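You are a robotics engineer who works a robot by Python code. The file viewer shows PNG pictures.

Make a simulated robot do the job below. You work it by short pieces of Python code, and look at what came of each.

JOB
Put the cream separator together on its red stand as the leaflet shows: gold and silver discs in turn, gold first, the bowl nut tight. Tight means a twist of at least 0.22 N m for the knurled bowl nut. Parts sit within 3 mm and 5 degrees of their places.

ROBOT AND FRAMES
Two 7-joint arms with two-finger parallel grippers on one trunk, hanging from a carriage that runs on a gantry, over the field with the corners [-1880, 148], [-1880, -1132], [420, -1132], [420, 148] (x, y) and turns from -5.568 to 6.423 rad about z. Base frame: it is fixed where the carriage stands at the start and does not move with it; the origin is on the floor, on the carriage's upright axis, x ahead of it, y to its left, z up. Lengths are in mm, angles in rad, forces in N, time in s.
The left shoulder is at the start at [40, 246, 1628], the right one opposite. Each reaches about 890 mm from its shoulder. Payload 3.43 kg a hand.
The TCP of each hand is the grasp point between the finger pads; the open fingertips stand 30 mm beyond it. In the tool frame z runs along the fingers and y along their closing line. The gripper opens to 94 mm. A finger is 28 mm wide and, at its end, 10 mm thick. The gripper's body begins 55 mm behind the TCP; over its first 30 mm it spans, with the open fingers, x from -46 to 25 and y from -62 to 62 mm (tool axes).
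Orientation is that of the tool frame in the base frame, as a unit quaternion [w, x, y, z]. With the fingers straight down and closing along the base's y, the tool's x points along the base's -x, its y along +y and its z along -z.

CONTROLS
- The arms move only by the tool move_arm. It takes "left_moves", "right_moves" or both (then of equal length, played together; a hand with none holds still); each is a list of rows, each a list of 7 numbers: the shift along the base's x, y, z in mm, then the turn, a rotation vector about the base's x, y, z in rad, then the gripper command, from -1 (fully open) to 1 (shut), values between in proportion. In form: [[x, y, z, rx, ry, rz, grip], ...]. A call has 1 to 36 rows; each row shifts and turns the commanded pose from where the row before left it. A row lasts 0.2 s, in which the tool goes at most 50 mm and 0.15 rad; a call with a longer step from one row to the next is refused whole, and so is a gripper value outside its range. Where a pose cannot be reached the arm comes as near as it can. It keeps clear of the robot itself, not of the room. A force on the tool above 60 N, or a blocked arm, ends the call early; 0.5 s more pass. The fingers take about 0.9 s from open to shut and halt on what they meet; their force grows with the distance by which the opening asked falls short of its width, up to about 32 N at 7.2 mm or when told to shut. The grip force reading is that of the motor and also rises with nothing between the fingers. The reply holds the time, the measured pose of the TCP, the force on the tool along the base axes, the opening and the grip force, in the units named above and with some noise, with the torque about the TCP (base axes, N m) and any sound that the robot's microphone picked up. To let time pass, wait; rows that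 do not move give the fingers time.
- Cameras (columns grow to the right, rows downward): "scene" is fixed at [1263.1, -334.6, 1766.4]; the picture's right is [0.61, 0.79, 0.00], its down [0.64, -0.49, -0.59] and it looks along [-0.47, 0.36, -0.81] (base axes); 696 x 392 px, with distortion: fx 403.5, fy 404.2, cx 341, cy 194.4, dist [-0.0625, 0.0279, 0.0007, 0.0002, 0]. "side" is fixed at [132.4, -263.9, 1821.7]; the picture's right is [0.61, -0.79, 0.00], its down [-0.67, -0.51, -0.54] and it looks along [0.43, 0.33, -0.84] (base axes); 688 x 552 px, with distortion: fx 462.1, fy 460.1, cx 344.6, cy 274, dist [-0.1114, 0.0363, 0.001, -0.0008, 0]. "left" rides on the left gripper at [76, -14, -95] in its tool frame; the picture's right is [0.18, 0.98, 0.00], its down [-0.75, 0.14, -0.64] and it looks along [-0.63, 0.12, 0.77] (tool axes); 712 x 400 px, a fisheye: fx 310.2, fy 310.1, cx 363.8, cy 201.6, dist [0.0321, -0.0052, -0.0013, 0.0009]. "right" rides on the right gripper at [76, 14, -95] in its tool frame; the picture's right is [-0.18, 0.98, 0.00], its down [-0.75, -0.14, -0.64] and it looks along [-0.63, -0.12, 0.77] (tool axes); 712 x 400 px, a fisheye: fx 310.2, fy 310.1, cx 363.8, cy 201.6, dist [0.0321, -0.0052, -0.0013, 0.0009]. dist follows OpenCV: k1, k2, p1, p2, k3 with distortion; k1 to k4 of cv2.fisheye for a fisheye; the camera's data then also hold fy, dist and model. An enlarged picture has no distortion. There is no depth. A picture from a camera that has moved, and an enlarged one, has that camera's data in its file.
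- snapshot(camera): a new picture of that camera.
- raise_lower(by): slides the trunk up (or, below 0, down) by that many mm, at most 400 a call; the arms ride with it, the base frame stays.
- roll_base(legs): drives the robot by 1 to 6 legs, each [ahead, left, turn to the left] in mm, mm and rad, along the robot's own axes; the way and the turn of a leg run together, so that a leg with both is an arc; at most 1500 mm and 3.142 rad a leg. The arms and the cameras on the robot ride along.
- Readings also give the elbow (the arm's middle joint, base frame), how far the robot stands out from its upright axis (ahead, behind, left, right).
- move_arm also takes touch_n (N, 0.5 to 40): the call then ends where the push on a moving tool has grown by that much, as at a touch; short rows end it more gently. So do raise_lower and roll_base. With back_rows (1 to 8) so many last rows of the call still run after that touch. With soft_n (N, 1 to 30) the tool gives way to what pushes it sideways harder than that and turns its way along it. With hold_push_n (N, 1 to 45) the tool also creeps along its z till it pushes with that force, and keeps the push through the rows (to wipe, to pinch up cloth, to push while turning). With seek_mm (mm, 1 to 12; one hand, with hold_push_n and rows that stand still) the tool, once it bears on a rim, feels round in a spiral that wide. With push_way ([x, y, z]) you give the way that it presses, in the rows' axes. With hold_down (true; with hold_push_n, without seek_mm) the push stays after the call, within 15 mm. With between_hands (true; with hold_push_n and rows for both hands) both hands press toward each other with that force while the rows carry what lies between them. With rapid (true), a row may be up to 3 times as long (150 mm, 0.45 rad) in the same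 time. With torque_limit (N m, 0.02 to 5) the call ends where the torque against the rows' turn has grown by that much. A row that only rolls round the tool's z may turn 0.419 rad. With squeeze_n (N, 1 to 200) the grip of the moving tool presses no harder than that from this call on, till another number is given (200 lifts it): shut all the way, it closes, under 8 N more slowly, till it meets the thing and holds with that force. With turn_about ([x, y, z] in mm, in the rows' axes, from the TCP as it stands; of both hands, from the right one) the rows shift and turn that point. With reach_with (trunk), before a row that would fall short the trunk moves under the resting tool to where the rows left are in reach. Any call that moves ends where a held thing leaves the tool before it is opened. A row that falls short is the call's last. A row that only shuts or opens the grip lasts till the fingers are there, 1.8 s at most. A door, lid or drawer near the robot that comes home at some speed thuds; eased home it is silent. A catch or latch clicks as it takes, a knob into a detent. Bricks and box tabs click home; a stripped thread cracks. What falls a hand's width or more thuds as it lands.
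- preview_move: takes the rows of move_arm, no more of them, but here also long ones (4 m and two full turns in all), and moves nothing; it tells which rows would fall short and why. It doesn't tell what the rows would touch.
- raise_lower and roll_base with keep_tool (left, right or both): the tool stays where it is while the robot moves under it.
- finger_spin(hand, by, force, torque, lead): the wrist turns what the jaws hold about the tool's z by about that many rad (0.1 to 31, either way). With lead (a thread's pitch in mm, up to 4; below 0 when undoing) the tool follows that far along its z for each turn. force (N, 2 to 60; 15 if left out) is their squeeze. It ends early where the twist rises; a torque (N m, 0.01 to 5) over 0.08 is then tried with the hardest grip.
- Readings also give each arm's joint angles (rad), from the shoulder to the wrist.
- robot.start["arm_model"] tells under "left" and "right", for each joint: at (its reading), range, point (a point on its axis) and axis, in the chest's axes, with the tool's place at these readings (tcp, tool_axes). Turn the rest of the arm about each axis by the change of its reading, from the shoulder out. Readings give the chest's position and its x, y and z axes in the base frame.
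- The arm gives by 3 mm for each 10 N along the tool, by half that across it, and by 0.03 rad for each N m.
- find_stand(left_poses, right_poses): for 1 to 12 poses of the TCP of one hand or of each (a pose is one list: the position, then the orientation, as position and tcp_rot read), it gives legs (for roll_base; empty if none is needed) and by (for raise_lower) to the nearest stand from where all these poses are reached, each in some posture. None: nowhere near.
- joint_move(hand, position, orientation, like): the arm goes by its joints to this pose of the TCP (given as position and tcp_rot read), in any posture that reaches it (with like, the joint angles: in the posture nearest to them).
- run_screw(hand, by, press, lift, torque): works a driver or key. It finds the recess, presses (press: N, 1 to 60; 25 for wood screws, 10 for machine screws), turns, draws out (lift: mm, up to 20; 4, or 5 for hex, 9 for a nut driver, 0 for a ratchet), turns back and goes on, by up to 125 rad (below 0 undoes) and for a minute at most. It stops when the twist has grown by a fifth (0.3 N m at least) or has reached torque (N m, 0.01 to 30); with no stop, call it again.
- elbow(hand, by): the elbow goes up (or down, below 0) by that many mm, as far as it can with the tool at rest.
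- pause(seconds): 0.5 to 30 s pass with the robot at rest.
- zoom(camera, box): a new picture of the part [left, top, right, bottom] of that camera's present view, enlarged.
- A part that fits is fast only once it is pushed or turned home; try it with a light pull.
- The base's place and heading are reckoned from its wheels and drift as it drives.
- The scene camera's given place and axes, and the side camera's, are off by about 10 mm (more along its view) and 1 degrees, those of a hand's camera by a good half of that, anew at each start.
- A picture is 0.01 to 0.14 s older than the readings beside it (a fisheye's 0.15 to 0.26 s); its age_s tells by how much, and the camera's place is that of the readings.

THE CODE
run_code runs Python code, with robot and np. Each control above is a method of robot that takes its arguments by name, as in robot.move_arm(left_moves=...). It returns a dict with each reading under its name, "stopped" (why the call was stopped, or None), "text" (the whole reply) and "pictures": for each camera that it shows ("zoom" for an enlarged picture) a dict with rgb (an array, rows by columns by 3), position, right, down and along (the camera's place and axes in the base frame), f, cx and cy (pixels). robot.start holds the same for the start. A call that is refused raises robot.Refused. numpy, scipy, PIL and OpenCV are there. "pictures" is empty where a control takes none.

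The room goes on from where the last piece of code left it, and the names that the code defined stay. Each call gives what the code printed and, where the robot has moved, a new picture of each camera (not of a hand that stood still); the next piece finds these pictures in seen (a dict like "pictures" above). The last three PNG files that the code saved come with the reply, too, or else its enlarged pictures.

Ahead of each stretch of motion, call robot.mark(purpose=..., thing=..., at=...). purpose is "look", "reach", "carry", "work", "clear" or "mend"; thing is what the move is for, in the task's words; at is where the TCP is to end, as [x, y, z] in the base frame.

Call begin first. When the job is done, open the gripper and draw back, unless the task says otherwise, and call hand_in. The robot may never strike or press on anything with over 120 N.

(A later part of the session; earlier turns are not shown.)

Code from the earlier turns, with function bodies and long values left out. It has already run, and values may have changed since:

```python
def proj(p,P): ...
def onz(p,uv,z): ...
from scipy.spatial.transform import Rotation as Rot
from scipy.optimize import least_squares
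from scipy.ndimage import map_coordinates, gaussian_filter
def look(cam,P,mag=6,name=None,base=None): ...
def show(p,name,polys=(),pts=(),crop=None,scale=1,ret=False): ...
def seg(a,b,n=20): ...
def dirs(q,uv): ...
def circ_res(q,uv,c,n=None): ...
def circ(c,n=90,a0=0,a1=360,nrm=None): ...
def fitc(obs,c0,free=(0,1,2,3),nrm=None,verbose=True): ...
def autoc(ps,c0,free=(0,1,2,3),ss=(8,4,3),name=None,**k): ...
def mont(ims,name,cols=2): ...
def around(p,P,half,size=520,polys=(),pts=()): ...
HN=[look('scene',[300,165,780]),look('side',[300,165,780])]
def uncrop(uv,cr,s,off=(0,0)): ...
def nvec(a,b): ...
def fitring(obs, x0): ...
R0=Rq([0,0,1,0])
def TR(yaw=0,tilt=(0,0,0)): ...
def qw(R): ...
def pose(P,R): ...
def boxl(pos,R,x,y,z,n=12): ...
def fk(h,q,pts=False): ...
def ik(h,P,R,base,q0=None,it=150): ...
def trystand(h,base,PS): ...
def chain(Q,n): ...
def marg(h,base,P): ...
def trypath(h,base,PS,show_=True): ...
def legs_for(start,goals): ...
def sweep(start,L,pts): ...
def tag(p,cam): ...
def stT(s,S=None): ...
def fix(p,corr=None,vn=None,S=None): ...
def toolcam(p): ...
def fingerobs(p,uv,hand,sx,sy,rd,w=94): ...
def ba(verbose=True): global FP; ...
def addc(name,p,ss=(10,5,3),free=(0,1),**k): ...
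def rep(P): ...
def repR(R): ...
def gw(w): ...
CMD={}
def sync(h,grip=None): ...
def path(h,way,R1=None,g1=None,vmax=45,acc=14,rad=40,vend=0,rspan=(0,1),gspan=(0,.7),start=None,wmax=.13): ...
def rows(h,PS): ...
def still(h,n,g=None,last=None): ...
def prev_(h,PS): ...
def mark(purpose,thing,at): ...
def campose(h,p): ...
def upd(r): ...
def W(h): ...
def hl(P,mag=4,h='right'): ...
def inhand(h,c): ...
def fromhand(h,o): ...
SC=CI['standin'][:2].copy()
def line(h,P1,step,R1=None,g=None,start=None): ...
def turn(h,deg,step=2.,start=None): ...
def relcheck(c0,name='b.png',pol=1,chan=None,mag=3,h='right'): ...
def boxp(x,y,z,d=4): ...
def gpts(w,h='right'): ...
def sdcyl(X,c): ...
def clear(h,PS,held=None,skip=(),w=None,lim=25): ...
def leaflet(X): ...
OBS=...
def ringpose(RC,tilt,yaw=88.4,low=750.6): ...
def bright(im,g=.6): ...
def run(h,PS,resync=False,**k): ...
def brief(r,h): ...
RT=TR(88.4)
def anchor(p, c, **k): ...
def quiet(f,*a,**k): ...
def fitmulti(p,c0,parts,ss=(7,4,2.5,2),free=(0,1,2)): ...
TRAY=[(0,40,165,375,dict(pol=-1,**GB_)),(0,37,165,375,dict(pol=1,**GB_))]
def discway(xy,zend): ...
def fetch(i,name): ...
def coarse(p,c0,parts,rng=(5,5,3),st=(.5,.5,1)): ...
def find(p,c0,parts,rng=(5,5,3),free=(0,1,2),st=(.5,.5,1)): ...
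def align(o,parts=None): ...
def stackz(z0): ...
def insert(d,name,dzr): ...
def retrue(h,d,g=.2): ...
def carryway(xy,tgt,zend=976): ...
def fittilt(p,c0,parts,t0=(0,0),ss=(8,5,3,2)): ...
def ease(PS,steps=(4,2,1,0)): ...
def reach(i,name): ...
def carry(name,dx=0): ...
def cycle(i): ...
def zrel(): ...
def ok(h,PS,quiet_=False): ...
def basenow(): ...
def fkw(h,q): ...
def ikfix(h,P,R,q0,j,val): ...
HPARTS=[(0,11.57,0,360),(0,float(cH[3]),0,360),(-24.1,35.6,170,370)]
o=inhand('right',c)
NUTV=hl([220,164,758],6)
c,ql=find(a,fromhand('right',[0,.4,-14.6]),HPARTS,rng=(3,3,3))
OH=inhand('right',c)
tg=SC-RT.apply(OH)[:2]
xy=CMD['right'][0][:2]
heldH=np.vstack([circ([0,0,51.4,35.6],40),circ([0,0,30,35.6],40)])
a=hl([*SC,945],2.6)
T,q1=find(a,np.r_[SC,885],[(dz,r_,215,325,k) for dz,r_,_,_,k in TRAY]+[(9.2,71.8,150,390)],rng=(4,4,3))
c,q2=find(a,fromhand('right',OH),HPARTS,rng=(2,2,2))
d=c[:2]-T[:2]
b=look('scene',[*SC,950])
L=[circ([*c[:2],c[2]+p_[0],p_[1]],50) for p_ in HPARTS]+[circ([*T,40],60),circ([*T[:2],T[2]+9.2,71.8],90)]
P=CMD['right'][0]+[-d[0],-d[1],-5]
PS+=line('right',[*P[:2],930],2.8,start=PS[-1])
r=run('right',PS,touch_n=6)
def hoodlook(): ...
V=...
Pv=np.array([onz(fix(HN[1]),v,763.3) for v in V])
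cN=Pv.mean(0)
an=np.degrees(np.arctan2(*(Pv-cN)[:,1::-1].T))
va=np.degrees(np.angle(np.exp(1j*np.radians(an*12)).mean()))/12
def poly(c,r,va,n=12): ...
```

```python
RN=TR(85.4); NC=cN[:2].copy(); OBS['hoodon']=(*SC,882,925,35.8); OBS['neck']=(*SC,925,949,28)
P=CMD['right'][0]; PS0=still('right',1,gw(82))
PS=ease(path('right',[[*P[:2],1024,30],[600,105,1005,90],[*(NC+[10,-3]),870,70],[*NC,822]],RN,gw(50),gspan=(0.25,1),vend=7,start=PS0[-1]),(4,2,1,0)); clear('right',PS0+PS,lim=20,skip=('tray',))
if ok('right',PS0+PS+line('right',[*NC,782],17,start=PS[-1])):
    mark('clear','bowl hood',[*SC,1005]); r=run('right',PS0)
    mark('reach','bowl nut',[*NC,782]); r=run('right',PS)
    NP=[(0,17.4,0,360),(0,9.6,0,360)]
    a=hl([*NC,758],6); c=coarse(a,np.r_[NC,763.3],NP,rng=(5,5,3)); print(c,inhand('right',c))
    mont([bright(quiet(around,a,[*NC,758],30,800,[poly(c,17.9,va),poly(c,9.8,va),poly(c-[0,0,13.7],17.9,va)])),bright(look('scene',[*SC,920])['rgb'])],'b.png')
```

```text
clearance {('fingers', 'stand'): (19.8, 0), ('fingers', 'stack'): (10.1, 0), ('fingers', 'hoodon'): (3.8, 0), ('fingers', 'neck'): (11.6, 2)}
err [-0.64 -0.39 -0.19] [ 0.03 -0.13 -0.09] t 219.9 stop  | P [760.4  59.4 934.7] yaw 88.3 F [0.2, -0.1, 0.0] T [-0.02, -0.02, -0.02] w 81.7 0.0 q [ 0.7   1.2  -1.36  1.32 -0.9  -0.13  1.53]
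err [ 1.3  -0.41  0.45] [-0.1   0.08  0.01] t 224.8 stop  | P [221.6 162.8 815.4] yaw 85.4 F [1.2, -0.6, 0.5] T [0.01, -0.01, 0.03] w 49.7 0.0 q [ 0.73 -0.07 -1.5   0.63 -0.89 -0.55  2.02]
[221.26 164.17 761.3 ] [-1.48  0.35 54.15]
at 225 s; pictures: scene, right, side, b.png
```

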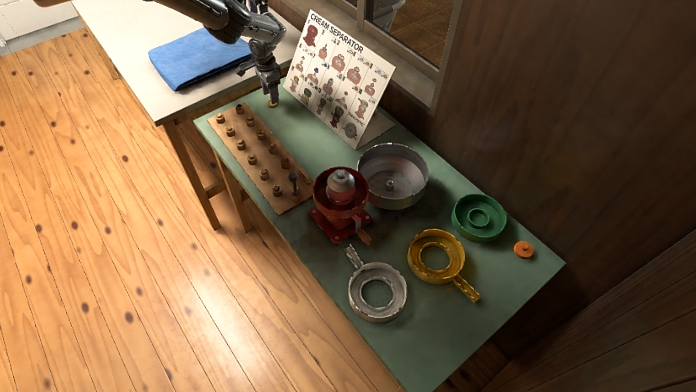

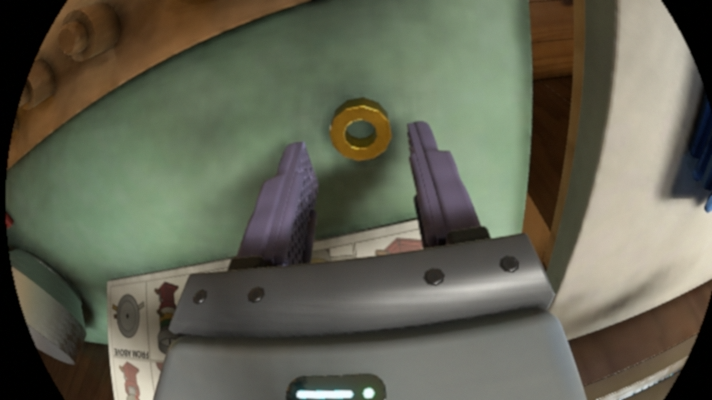

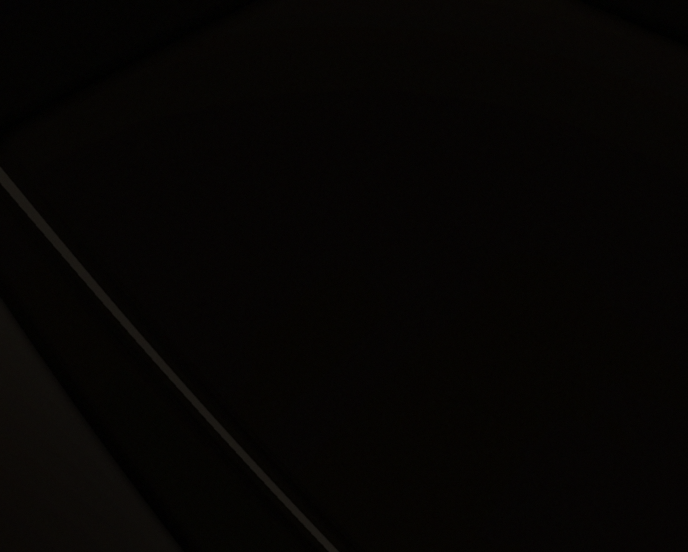

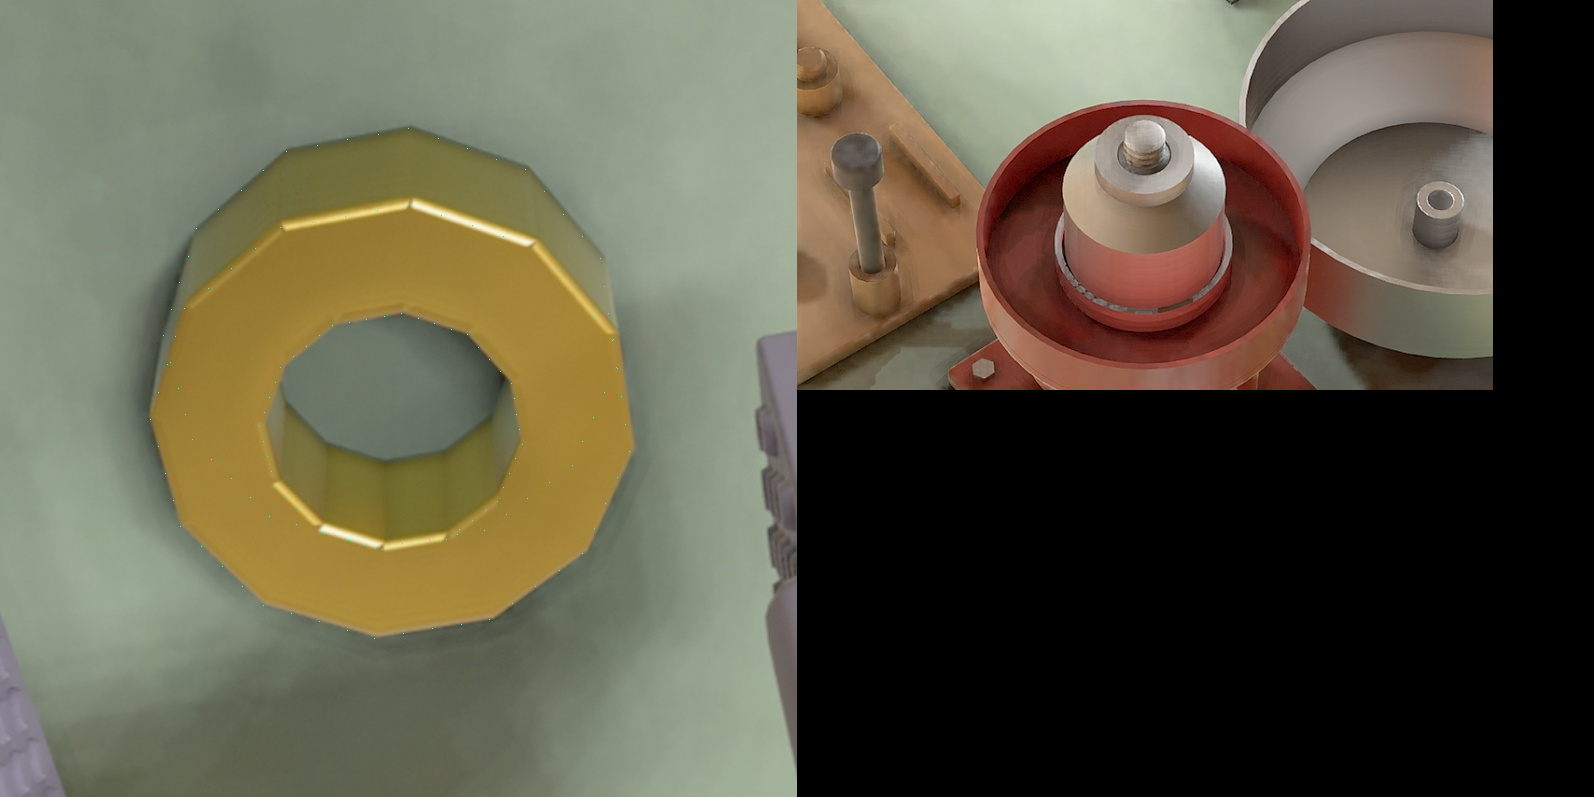

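```python
def fitpoly(p,c0,va,free=(0,1,2),r=17.9,ri=9.55,hgt=13.7,ss=(6,3,2)):
    c=np.r_[np.array(c0,float),va]; q=fix(p); im=gaussian_filter(p['rgb'].astype(float),(.8,.8,0)); fr=list(free)+[3]
    def model(c):
        S=[]
        for rr,dz,near in((r,0,None),(ri,0,None),(r,-hgt,1)):
            for k in range(12):
                A=np.radians(c[3]+30*k+np.array([0,30])); Q=c[:3]+np.stack([rr*np.cos(A),rr*np.sin(A),[dz,dz]],1); m_=Q.mean(0)-c[:3]; v=q['position']-c[:3]
                fac=m_[:2]@v[:2]/np.linalg.norm(m_[:2])/np.linalg.norm(v[:2])
                if (near and fac<.6) or (not near and rr==r and fac>-.1) or (rr==ri and fac<.1): continue
                S.append(proj(q,Q))
        return np.array(S)
    for s in ss:
        S=model(c); E=[]
        for i,(a_,b_) in enumerate(S):
            T=(b_-a_)/np.linalg.norm(b_-a_); N=np.array([T[1],-T[0]]); t=np.arange(-s-1,s+1.01,.25)
            for f_ in(.25,.5,.75):
                u=a_+(b_-a_)*f_; xy=u+t[:,None]*N; pr=np.stack([map_coordinates(im[...,j],[xy[:,1],xy[:,0]],order=1) for j in range(3)],1)
                g=np.linalg.norm(pr[8:]-pr[:-8],axis=1); j=np.argmax(g)
                if g[j]>3 and 0<j<len(g)-1: E.append((i,u+N*t[4:-4][j]))
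        n0=len(S)
        def res(x):
            y=c.copy(); y[fr]=x; S=model(y)
            if len(S)!=n0: return np.full(len(E),9.)
            return np.array([np.cross(np.r_[(S[i][1]-S[i][0])/np.linalg.norm(S[i][1]-S[i][0]),0],np.r_[u-S[i][0],0])[2] for i,u in E])
        o=least_squares(res,c[fr],loss='cauchy',f_scale=.8); c[fr]=o.x
    return c,float((np.abs(o.fun)<1.2).mean()),len(E)
for z in(761.3,763,764):
    cc=fitpoly(a,[c[0],c[1]-(z-761.3)*.5,z],va,free=(0,1)); print(cc,inhand('right',cc[0]))
cc=fitpoly(a,c,va); o=inhand('right',cc[0]); print(cc,o)
```

```text
(array([221.05, 163.99, 761.3 ,   9.53]), 0.8125, 48) [-1.28  0.54 54.15]
(array([220.84, 163.19, 763.  ,  10.04]), 0.75, 48) [-0.47  0.69 52.45]
(array([220.85, 162.65, 764.  ,  10.18]), 0.76, 25) [ 0.07  0.63 51.45]
(array([220.95, 163.66, 762.03,  10.44]), 1.0, 48) [-0.94  0.61 53.41]
at 225 s; pictures: none, as the robot has not moved
```

```python
P=CMD['right'][0]+RN.apply([-.85,.15,0]); P[2]=CMD['right'][0][2]-(53.2-18.6)
PS=path('right',[[*P[:2],P[2]+15,10],P],RN); PS+=still('right',1,1,PS[-1]); assert ok('right',PS); r=run('right',PS,squeeze_n=20)
assert 32<r['right_gripper_width']<36.5
a=hl(fromhand('right',[0,0,22]),6); c=coarse(a,fromhand('right',[0,.4,18.6]),NP,rng=(3,3,3)); cc=fitpoly(a,c,va); ON=inhand('right',cc[0]); print(cc,ON)
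mont([bright(show(a,None,[poly(cc[0],17.9,cc[0][3]),poly(cc[0],9.55,cc[0][3])],ret=True))],'b.png',1)
tg=SC-RN.apply(ON)[:2]; xy=CMD['right'][0][:2]
ZN=965+13.7+ON[2]
PS=ease(path('right',[[*xy,860,40],[560,110,1020,90],[*tg,1028,22],[*tg,ZN+7]],RN,vend=7)); clear('right',PS,held=circ([0,0,32.5,18],30),w=35,lim=20,skip=('table',)); print(ok('right',PS),ZN)
```

```text
err [ 1.59 -2.2  -0.67] [ 0.2  -0.2  -0.02] t 227.1 stop  | P [221.8 161.8 779.7] yaw 85.4 F [-1.4, -0.6, 0.0] T [0.0, 0.02, -0.01] w 34.3 19.1 q [ 0.67 -0.28 -1.33  0.16 -0.68 -0.5   1.63]
(array([221.62, 163.52, 761.82,  10.6 ]), 0.9545454545454546, 44) [-1.6   0.33 17.91]
clearance {('fingers', 'tube'): (9.0, 21), ('held', 'tube'): (6.8, 22), ('held', 'neck'): (15.1, 21), ('fingers', 'neck'): (17.6, 21)}
True 996.6091951477348
at 227 s; pictures: scene, right, side, b.png
```

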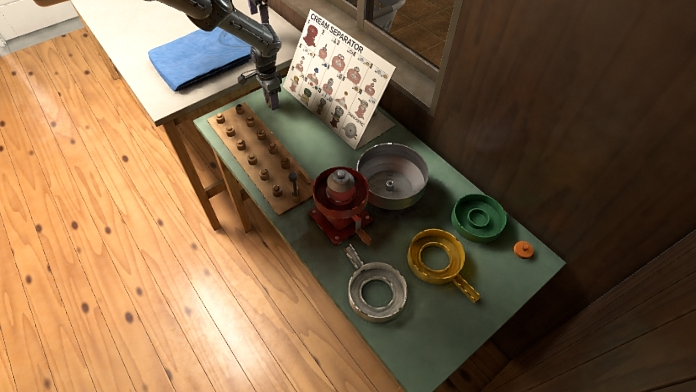

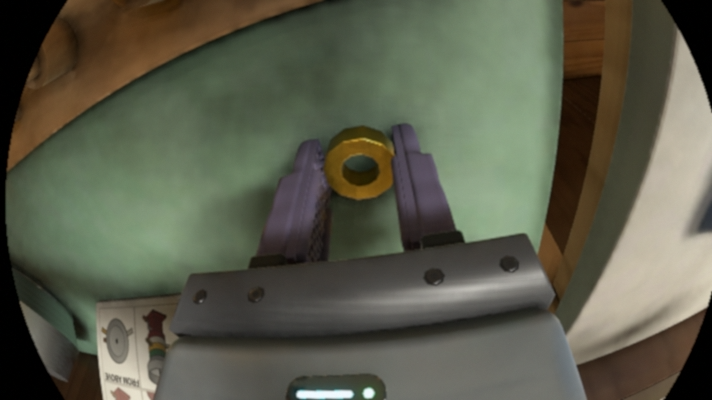

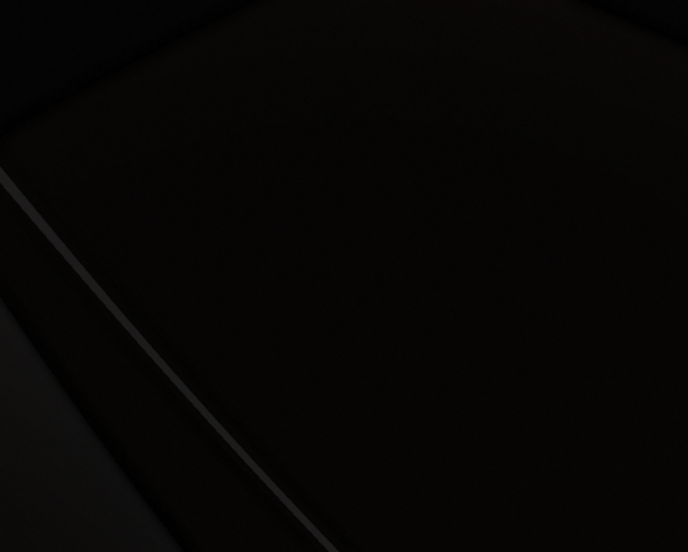

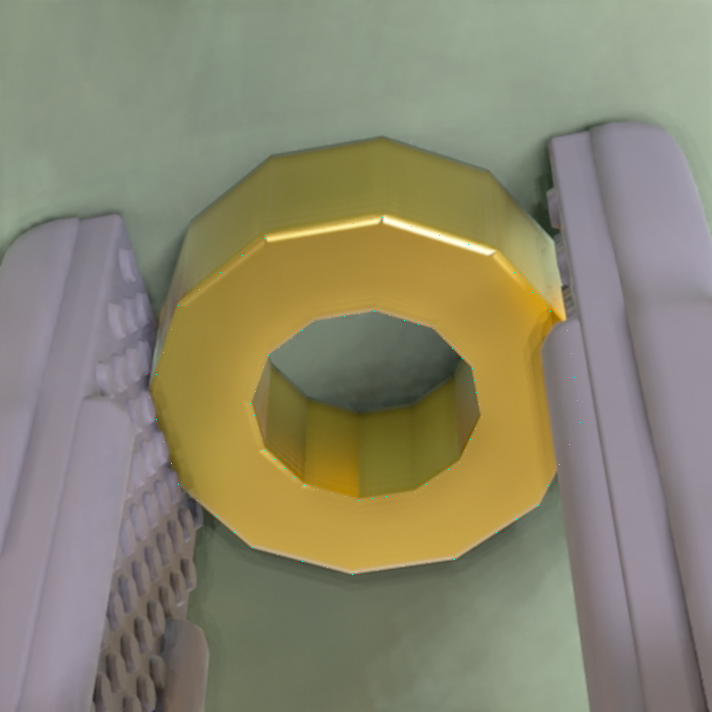

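```python
mark('carry','bowl nut',[*SC,990]); r=run('right',PS)
def nutlook(vaw):
    a=hl([*SC,930],2.6); T,q1=find(a,np.r_[SC,885],[(dz,r_,215,325,k) for dz,r_,_,_,k in TRAY[:1]]+[(9.2,71.8,150,390)],rng=(4,4,3))
    H_,qh=find(a,np.r_[T[:2],T[2]+63.8],[(0,21.5,190,350),(-24.1,35.6,170,370)],rng=(1.5,1.5,2))
    a2=hl(fromhand('right',[0,0,26]),6); cc=fitpoly(a2,fromhand('right',ON),vaw); c=cc[0]
    print('tray',T,round(q1,2),'hood',H_,round(qh,2),'nut',cc,inhand('right',c),'rel',c[:2]-T[:2],'nut top z',c[2]-T[2]+885)
    b=look('scene',[*SC,955])
    mont([bright(show(a2,None,[poly(c,17.9,c[3]),circ([*T[:2],T[2]+75,9],40)],ret=True)),bright(quiet(around,b,[*SC,955],45,700))],'b.png'); return c[:2]-T[:2],c[2]-T[2]+885
d,zt=nutlook(va)
```

```text
err [ 0.02 -0.25  0.34] [-0.2  -0.03  0.09] t 231.8 stop  | P [759.9  61.  996.9] yaw 85.5 F [0.4, 0.3, -1.0] T [0.03, 0.03, 0.01] w 34.3 19.2 q [ 0.68  1.31 -1.2   1.48 -1.06 -0.16  1.63]
tray [759.83  61.98 884.87] 0.93 hood [760.29  61.71 949.2 ] 0.89 nut (array([759.75,  62.82, 978.43,  10.69]), 0.9302325581395349, 43) [-1.86  0.29 18.51] rel [-0.08  0.85] nut top z 978.5602464863831
at 232 s; pictures: scene, right, side, b.png
```

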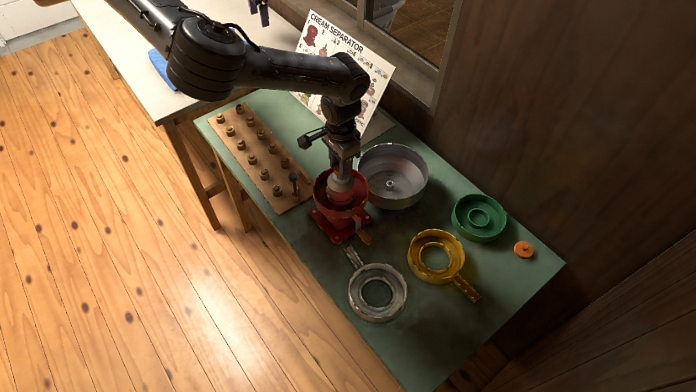

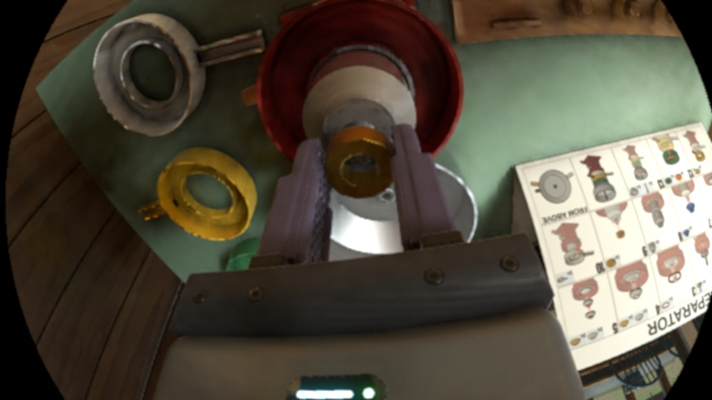

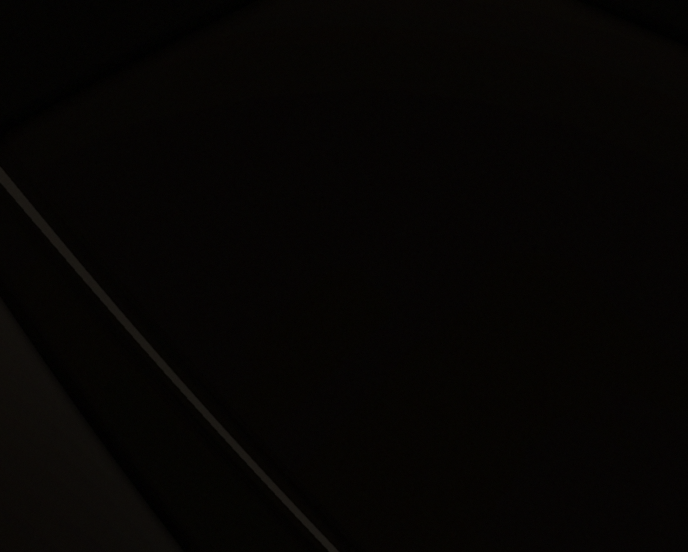

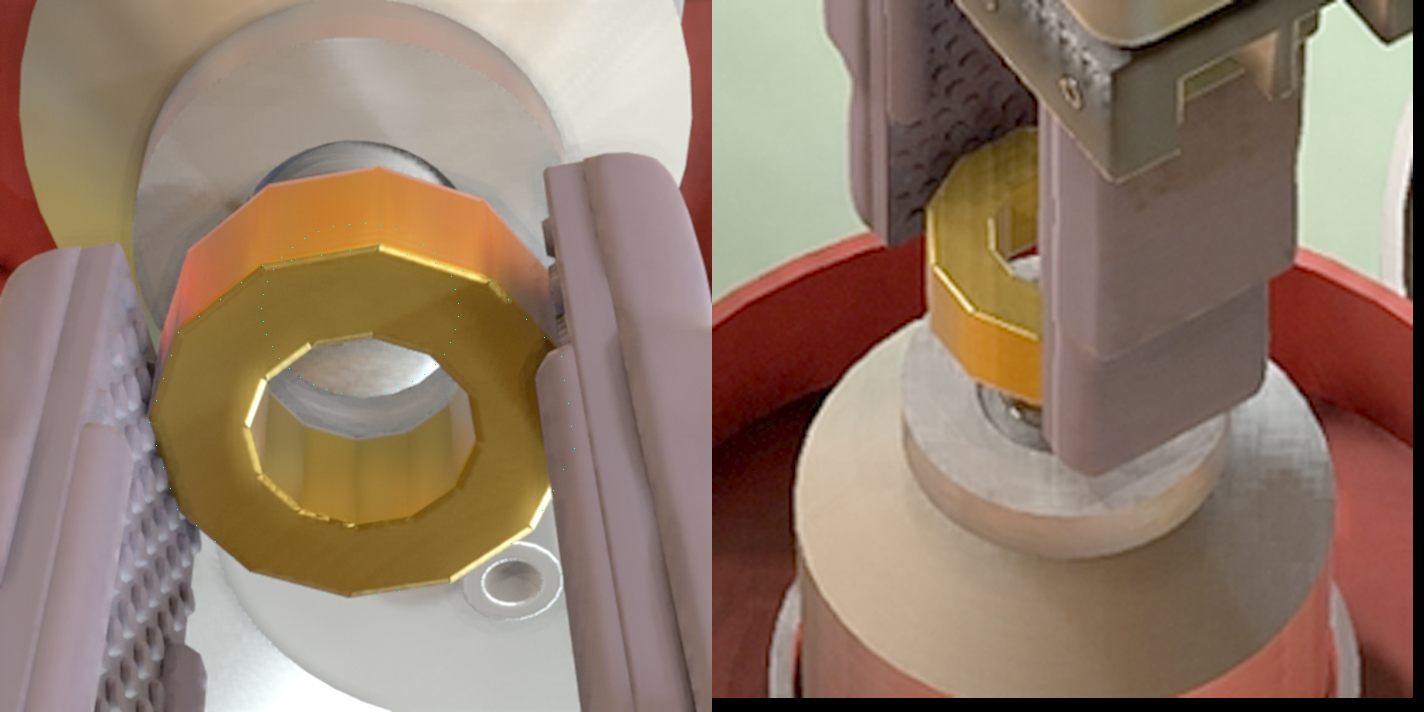

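```python
P=CMD['right'][0]+[-d[0],-d[1],-1.5]
PS=line('right',P,2); PS+=line('right',P-[0,0,15],1.5,start=PS[-1])
r=run('right',PS,touch_n=3); print(CMD['right'][0])
ON=np.array([-1.75,.3,18.3]); d,zt=nutlook(va)
print(r['text'])
```

```text
err [ 0.83 -0.34  5.93] [-0.08 -0.13 -0.  ] t 234.1 stop stopped in row 9 (right hand): the force on the tool changed by as much as was asked; the commanded pose now l | P [760.8  60.1 986. ] yaw 85.4 F [0.1, 0.3, -2.8] T [0.04, -0.02, 0.0] w 34.3 18.7 q [ 0.66  1.29 -1.2   1.45 -1.03 -0.16  1.61]
[759.94  60.41 986.04]
tray [760.32  61.86 885.09] 0.97 hood [761.17  61.17 948.95] 0.78 nut (array([760.59,  61.58, 968.01,  10.59]), 0.9047619047619048, 42) [-1.51  0.33 18.02] rel [ 0.28 -0.28] nut top z 967.9136212813793
time: 234.1
left_position: [-57.6, 302.6, 939.8]
left_tcp_rot: [0.0, -0.67, 0.742, 0.0]
left_force: [-0.8, 0.1, -1.1]
left_wrist_torque: [-0.01, 0.01, -0.03]
left_gripper_width: 94.0
left_grasp_force: 0.1
left_joint angles: [0.284, 0.023, 0.089, 1.248, 0.094, -1.534, -0.185]
left_elbow: [-53.3, -57.8, 1174.1]
right_position: [760.7, 60.6, 986.4]
right_tcp_rot: [-0.001, -0.68, 0.733, -0.001]
right_force: [0.1, 0.3, -2.8]
right_wrist_torque: [0.04, -0.02, 0.0]
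right_gripper_width: 34.3
right_grasp_force: 18.7
right_joint angles: [0.665, 1.29, -1.204, 1.449, -1.033, -0.159, 1.614]
right_elbow: [757.3, -180.9, 1403.9]
right joints allow a turn about the tool's z of: [1.396, -4.712]
trunk travel left (down, up): [-644.0, 137.0]
robot x, y, heading: [181.2, -244.9, 1.472]
stands out: [568.0, 94.0, 359.0, 629.0]
chest position: [183.7, -247.7, 1491.1]
chest axes: [[0.103, 0.9947, 0.0], [-0.9947, 0.103, 0.0002], [0.0002, 0.0, 1.0]]
stopped in row 9 (right hand): the force on the tool changed by as much as was asked; the commanded pose now lies on the row's line, as far along as the tool got
at 234 s; pictures: scene, right, side, b.png
```

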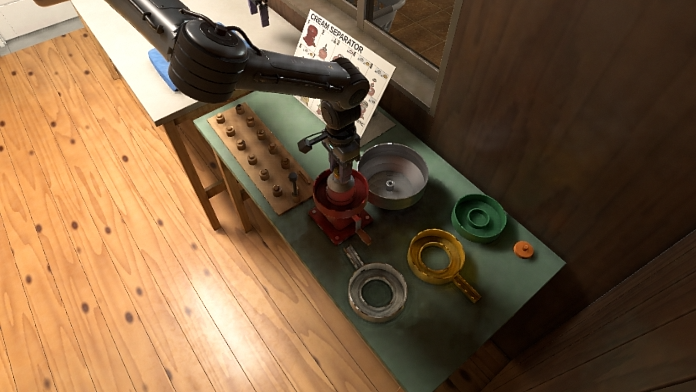

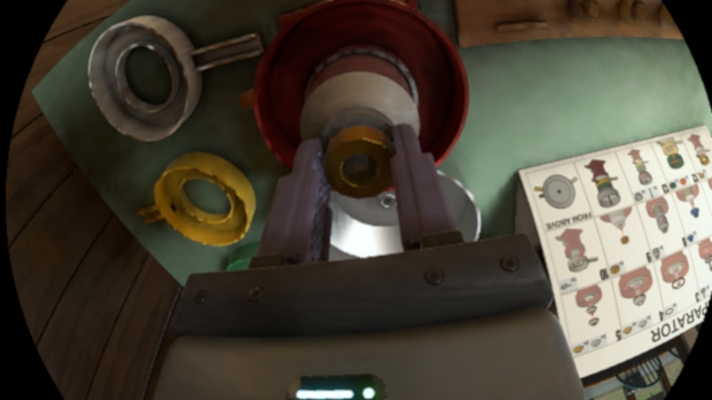

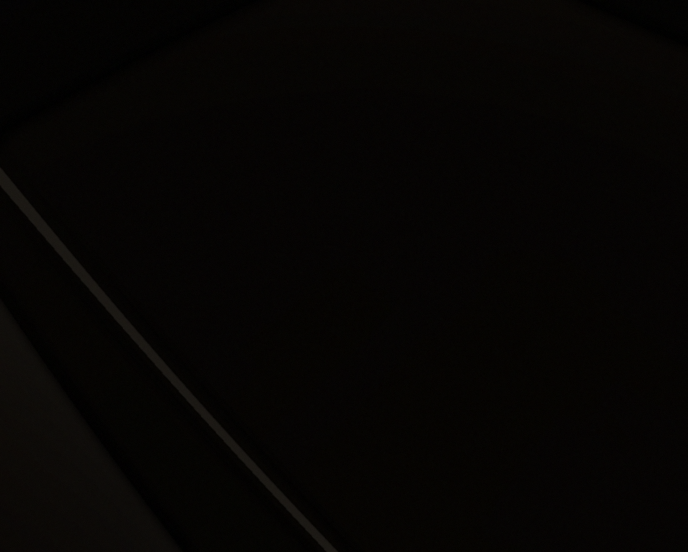

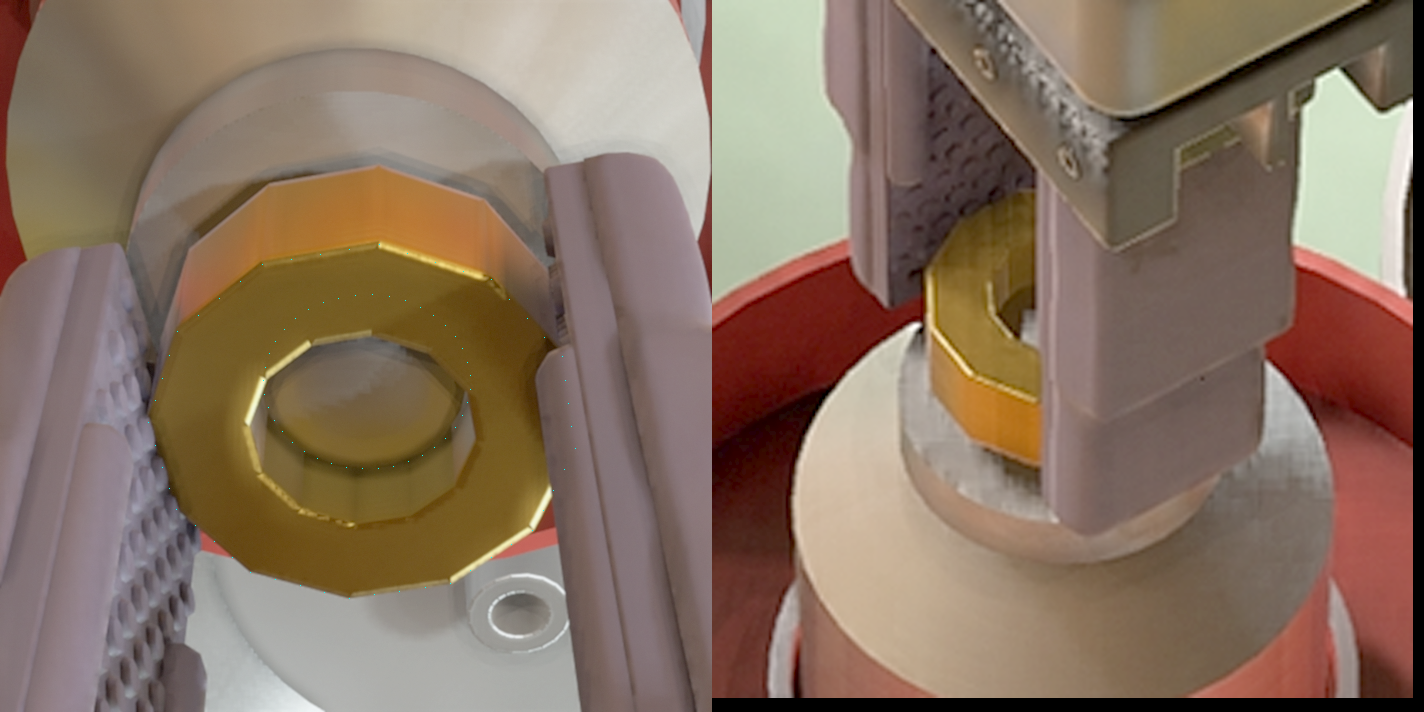

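```python
mark('work','bowl nut',[*SC,980.5])
P0,R_,g=CMD['right']; Cn=P0+R_.apply([-1.6,-.1,0]); PS=[]
for i in range(1,7):
    Ri=Rot.from_euler('z',-12*i,degrees=True); PS.append([Cn+Ri.apply(P0-Cn)-[0,0,.6+2*12*i/360],Ri*R_,1])
assert ok('right',PS)
r=run('right',PS+still('right',2,last=PS[-1]),torque_limit=0.15)
d,zt=nutlook((va-72)%30)
```

```text
err [-0.28  1.11  0.28] [ 0.07  0.07 -0.14] t 235.8 stop  | P [758.3  62.8 985.3] yaw 13.3 F [0.2, 0.5, 0.1] T [-0.04, 0.09, 0.02] w 34.3 19.3 q [ 0.54  1.27 -1.03  1.44 -1.07 -0.2   2.84]
tray [759.26  64.06 889.09] 0.39 hood [760.35  63.14 948.33] 0.58 nut (array([759.92,  63.46, 966.96,  28.07]), 0.7222222222222222, 36) [-1.73  0.21 18.35] rel [ 0.66 -0.61] nut top z 962.87092391438
at 236 s; pictures: scene, right, side, b.png
```

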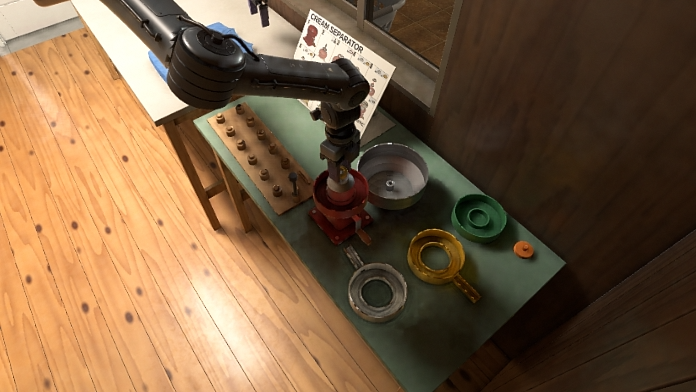

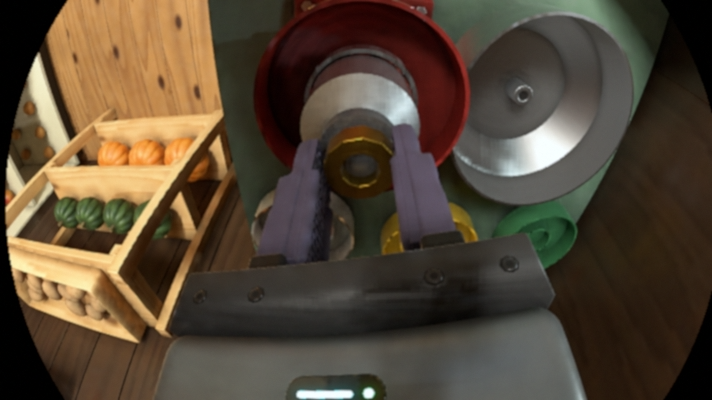

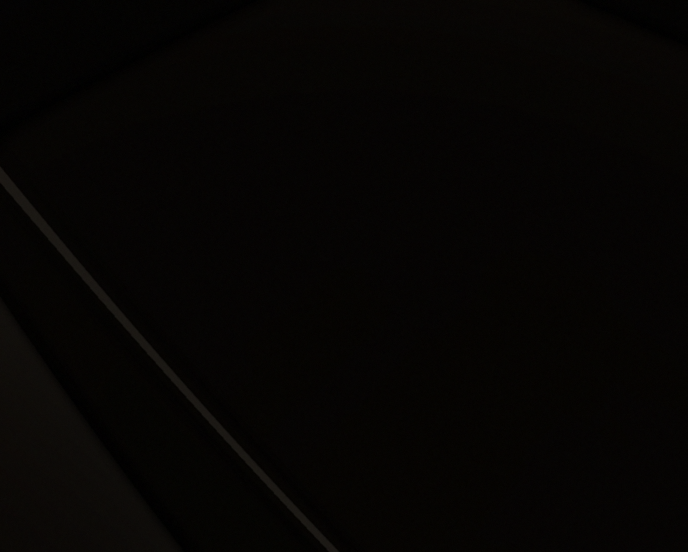

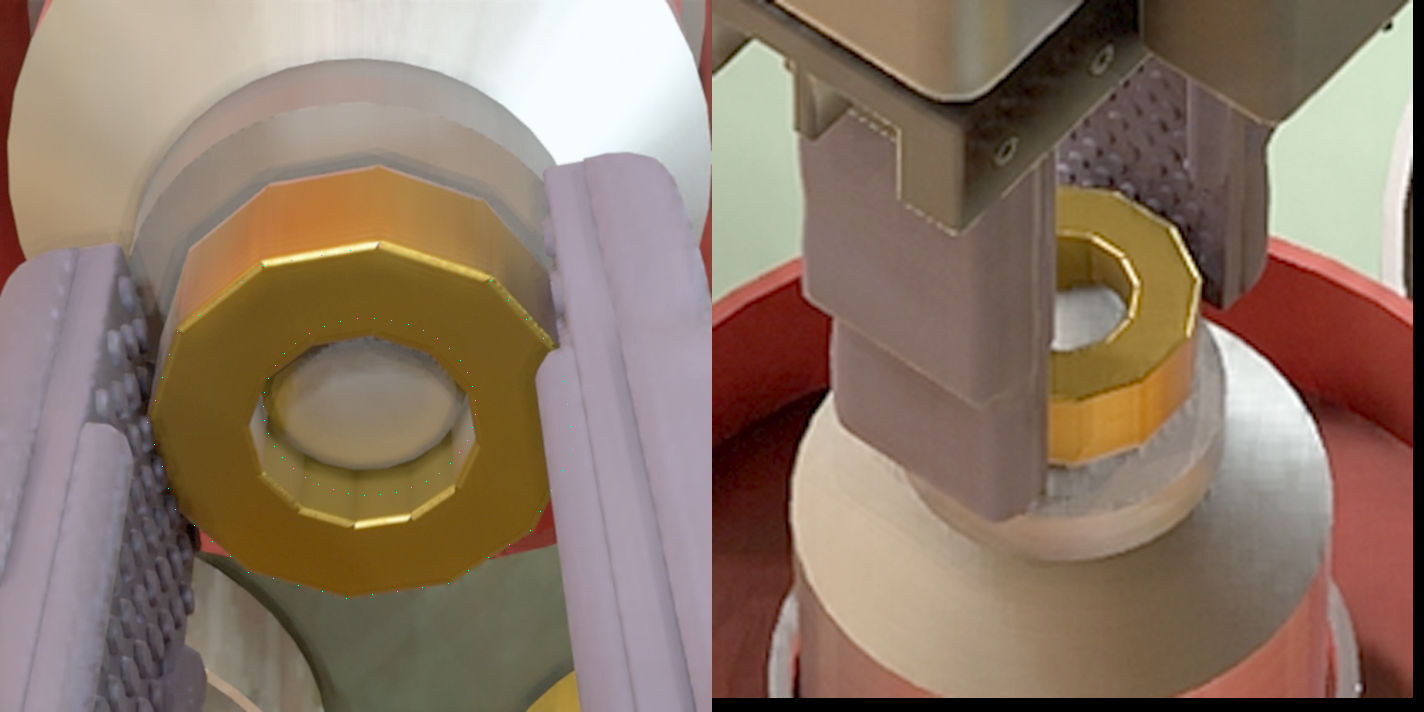

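```python
P0,R_,g=CMD['right']; Cn=P0+R_.apply([-1.6,-.1,0]); PS=still('right',1,gw(43))
for i in range(1,8): PS.append([P0+(Cn-P0)*min(1,i/2),Rot.from_euler('z',150*i/7,degrees=True)*R_,gw(43)])
t=robot.preview_move(right_moves=rows('right',PS))['text']; print(t)
# the two sideways rows are no pure rolls, so they must be short turns
PS=still('right',1,gw(43))+[[P0+(Cn-P0),Rot.from_euler('z',7,degrees=True)*R_,gw(43)]]
for i in range(1,8): PS.append([Cn,Rot.from_euler('z',7+143*i/7,degrees=True)*R_,gw(43)])
print(np.round(rows('right',PS),3))
try:
    r=run('right',PS)
except robot.Refused as e: print('refused',e)
```

```text
every row is in reach
[[0.   0.   0.   0.   0.   0.   0.09]
 [1.58 0.27 0.   0.   0.   0.12 0.09]
 [0.   0.   0.   0.   0.   0.36 0.09]
 [0.   0.   0.   0.   0.   0.36 0.09]
 [0.   0.   0.   0.   0.   0.36 0.09]
 [0.   0.   0.   0.   0.   0.36 0.09]
 [0.   0.   0.   0.   0.   0.36 0.09]
 [0.   0.   0.   0.   0.   0.36 0.09]
 [0.   0.   0.   0.   0.   0.36 0.09]]
err [-0.39  0.77  0.2 ] [-0.2   0.05  0.05] t 238.7 stop  | P [759.8  62.8 985.2] yaw 163.4 F [-0.5, -0.3, 0.3] T [0.01, -0.03, 0.0] w 43.3 0.0 q [ 0.74  1.29 -1.3   1.44 -1.01 -0.14  0.26]
at 239 s; pictures: scene, right, side
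```

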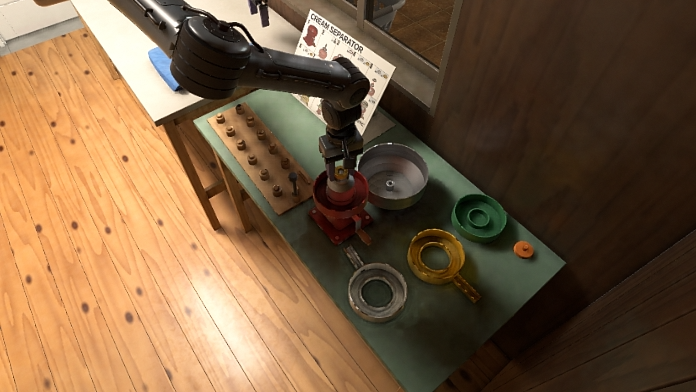

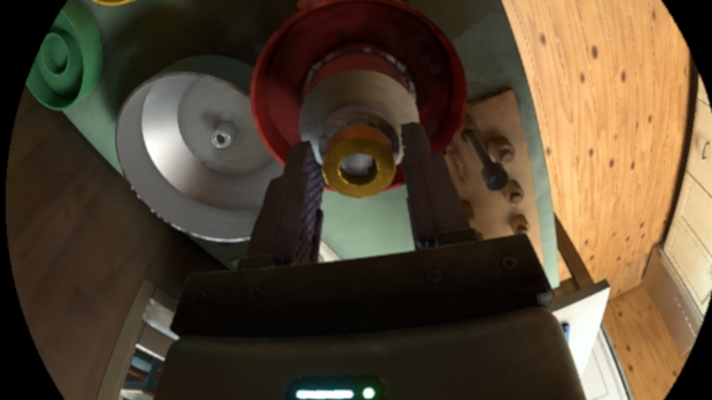

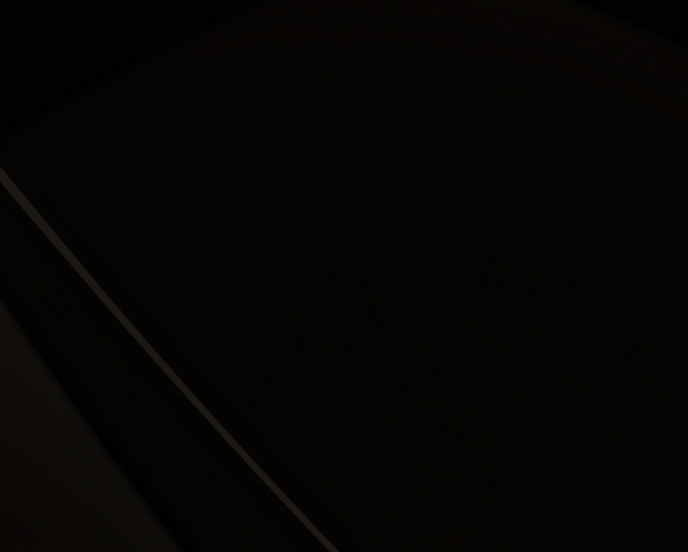

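```python
def nutz(name='b.png'):
    P,R=W('right'); yw=(R*R0.inv()).as_euler('xyz',degrees=True)[2]; A=yw+180
    a=hl([*SC,955],4); H_,qh=find(a,np.r_[SC,948.8],[(0,21.5,A-60,A+60),(-24.1,35.6,A-80,A+80)],rng=(3,3,3))
    c=coarse(a,np.r_[H_[:2],H_[2]+16],[(0,17.4,0,360),(0,9.6,0,360)],rng=(1.5,1.5,5),st=(.5,.5,.5))
    best=max((fitpoly(a,c,v) for v in(0,7.5,15,22.5)),key=lambda o:o[1]*o[2]); c=best[0]
    print('hood',H_,round(qh,2),'nut',best,'in hand',inhand('right',c),'nut top over hood top',round(c[2]-H_[2],2))
    b=look('scene',[*SC,955])
    mont([bright(show(a,None,[poly(c,17.9,c[3]),circ([*H_,21.5],60)],ret=True)),bright(quiet(around,b,[*SC,955],45,700))],name); return c,H_
nutz()
r=upd(robot.finger_spin(hand='right',by=7.3,force=20,torque=0.32,lead=2)); brief(r,'right'); sync('right',gw(r['right_gripper_width']))
nutz();
```

```text
hood [759.88  62.59 949.17] 0.88 nut (array([759.03,  63.19, 967.17,   1.49]), 0.9333333333333333, 45) in hand [-0.84 -0.26 18.07] nut top over hood top 18.0
t 266.4 stop  | P [760.2  63.1 983.6] yaw 104.5 F [-0.2, 0.1, -0.7] T [-0.02, -0.01, -0.01] w 52.2 0.1 q [ 0.4   1.23 -0.83  1.41 -1.13 -0.24  1.2 ]
    ['fingers rolled: 7.295', 'strokes: 4']
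hood [760.15  62.43 949.43] 0.93 nut (array([759.59,  63.14, 965.29,  -0.55]), 1.0, 48) in hand [-0.19  0.39 18.31] nut top over hood top 15.86
at 266 s; pictures: scene, right, side, b.png
```

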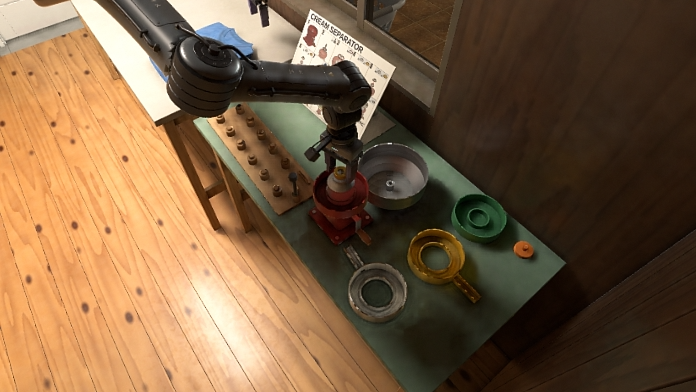

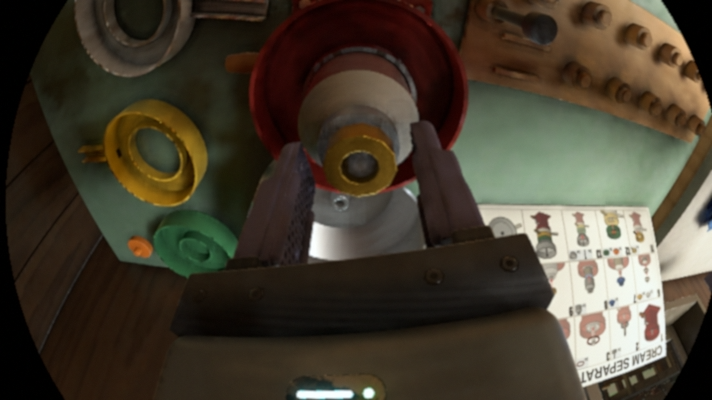

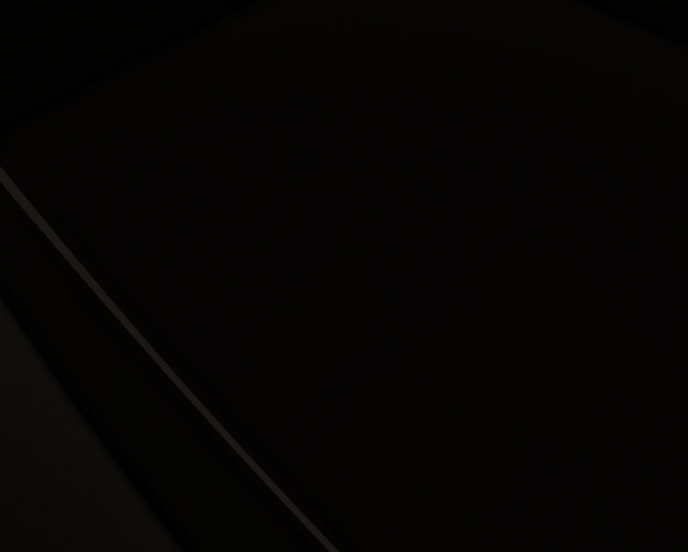

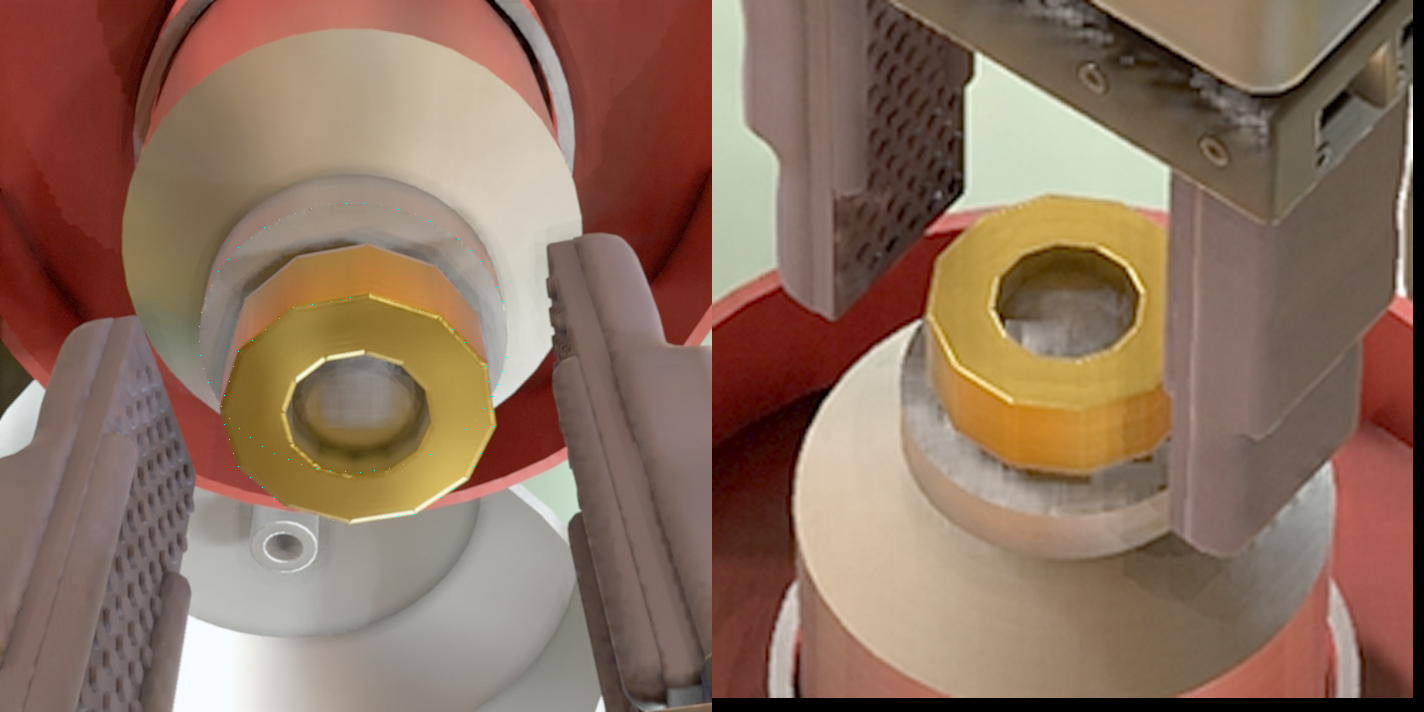

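```python
mark('work','bowl nut',[760,63,982])
r=upd(robot.finger_spin(hand='right',by=12,force=20,torque=0.32,lead=2)); brief(r,'right'); print(r['text'][:1500])
sync('right',gw(r['right_gripper_width']))
print(CMD['right'])
```

```text
t 312.8 stop the twist at the wrist rose to the torque asked for | P [760.2  63.  981.2] yaw 76.2 F [0.0, 0.6, 0.0] T [0.03, 0.0, 0.0] w 52.8 0.2 q [ 0.23  1.16 -0.56  1.39 -1.19 -0.32  1.62]
    ['fingers rolled: 10.14', 'strokes: 6', 'stopped: the twist at the wrist rose to the torque asked for']
time: 312.8
left_position: [-57.3, 302.5, 939.7]
left_tcp_rot: [0.0, -0.67, 0.742, 0.0]
left_force: [0.2, -1.0, 0.2]
left_mean force: [-0.09, 0.01, -0.12]
left_wrist_torque: [0.01, -0.01, 0.0]
left_gripper_width: 94.0
left_grasp_force: 0.1
left_joint angles: [0.284, 0.023, 0.089, 1.248, 0.094, -1.532, -0.185]
left_elbow: [-57.4, -54.9, 1177.0]
right_position: [761.5, 62.2, 980.6]
right_tcp_rot: [0.0, -0.617, 0.787, 0.006]
right_force: [0.0, 0.6, 0.0]
right_mean force: [0.08, 0.19, 0.11]
right_wrist_torque: [0.03, 0.0, 0.0]
right_gripper_width: 52.8
right_grasp_force: 0.2
right_joint angles: [0.232, 1.164, -0.559, 1.388, -1.192, -0.325, 1.62]
right_elbow: [742.5, -201.3, 1350.0]
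trunk travel left (down, up): [-644.0, 137.0]
robot x, y, heading: [181.2, -244.9, 1.472]
stands out: [568.0, 94.0, 358.0, 624.0]
chest position: [183.9, -247.8, 1491.2]
chest axes: [[0.103, 0.9947, 0.0], [-0.9947, 0.103, 0.0], [0.0, 0.0, 1.0]]
fingers rolled: 10.14
strokes: 6
stopped: the twist at the wrist rose to the torque asked for
[array([760.19,  62.96, 981.19]), Rotation.from_matrix(array([[-0.24, -0.97, -0.01],
                            [-0.97,  0.24,  0.01],
                            [-0.01,  0.01, -1.  ]])), -0.12340425531914878]
at 313 s; pictures: scene, right, side
```

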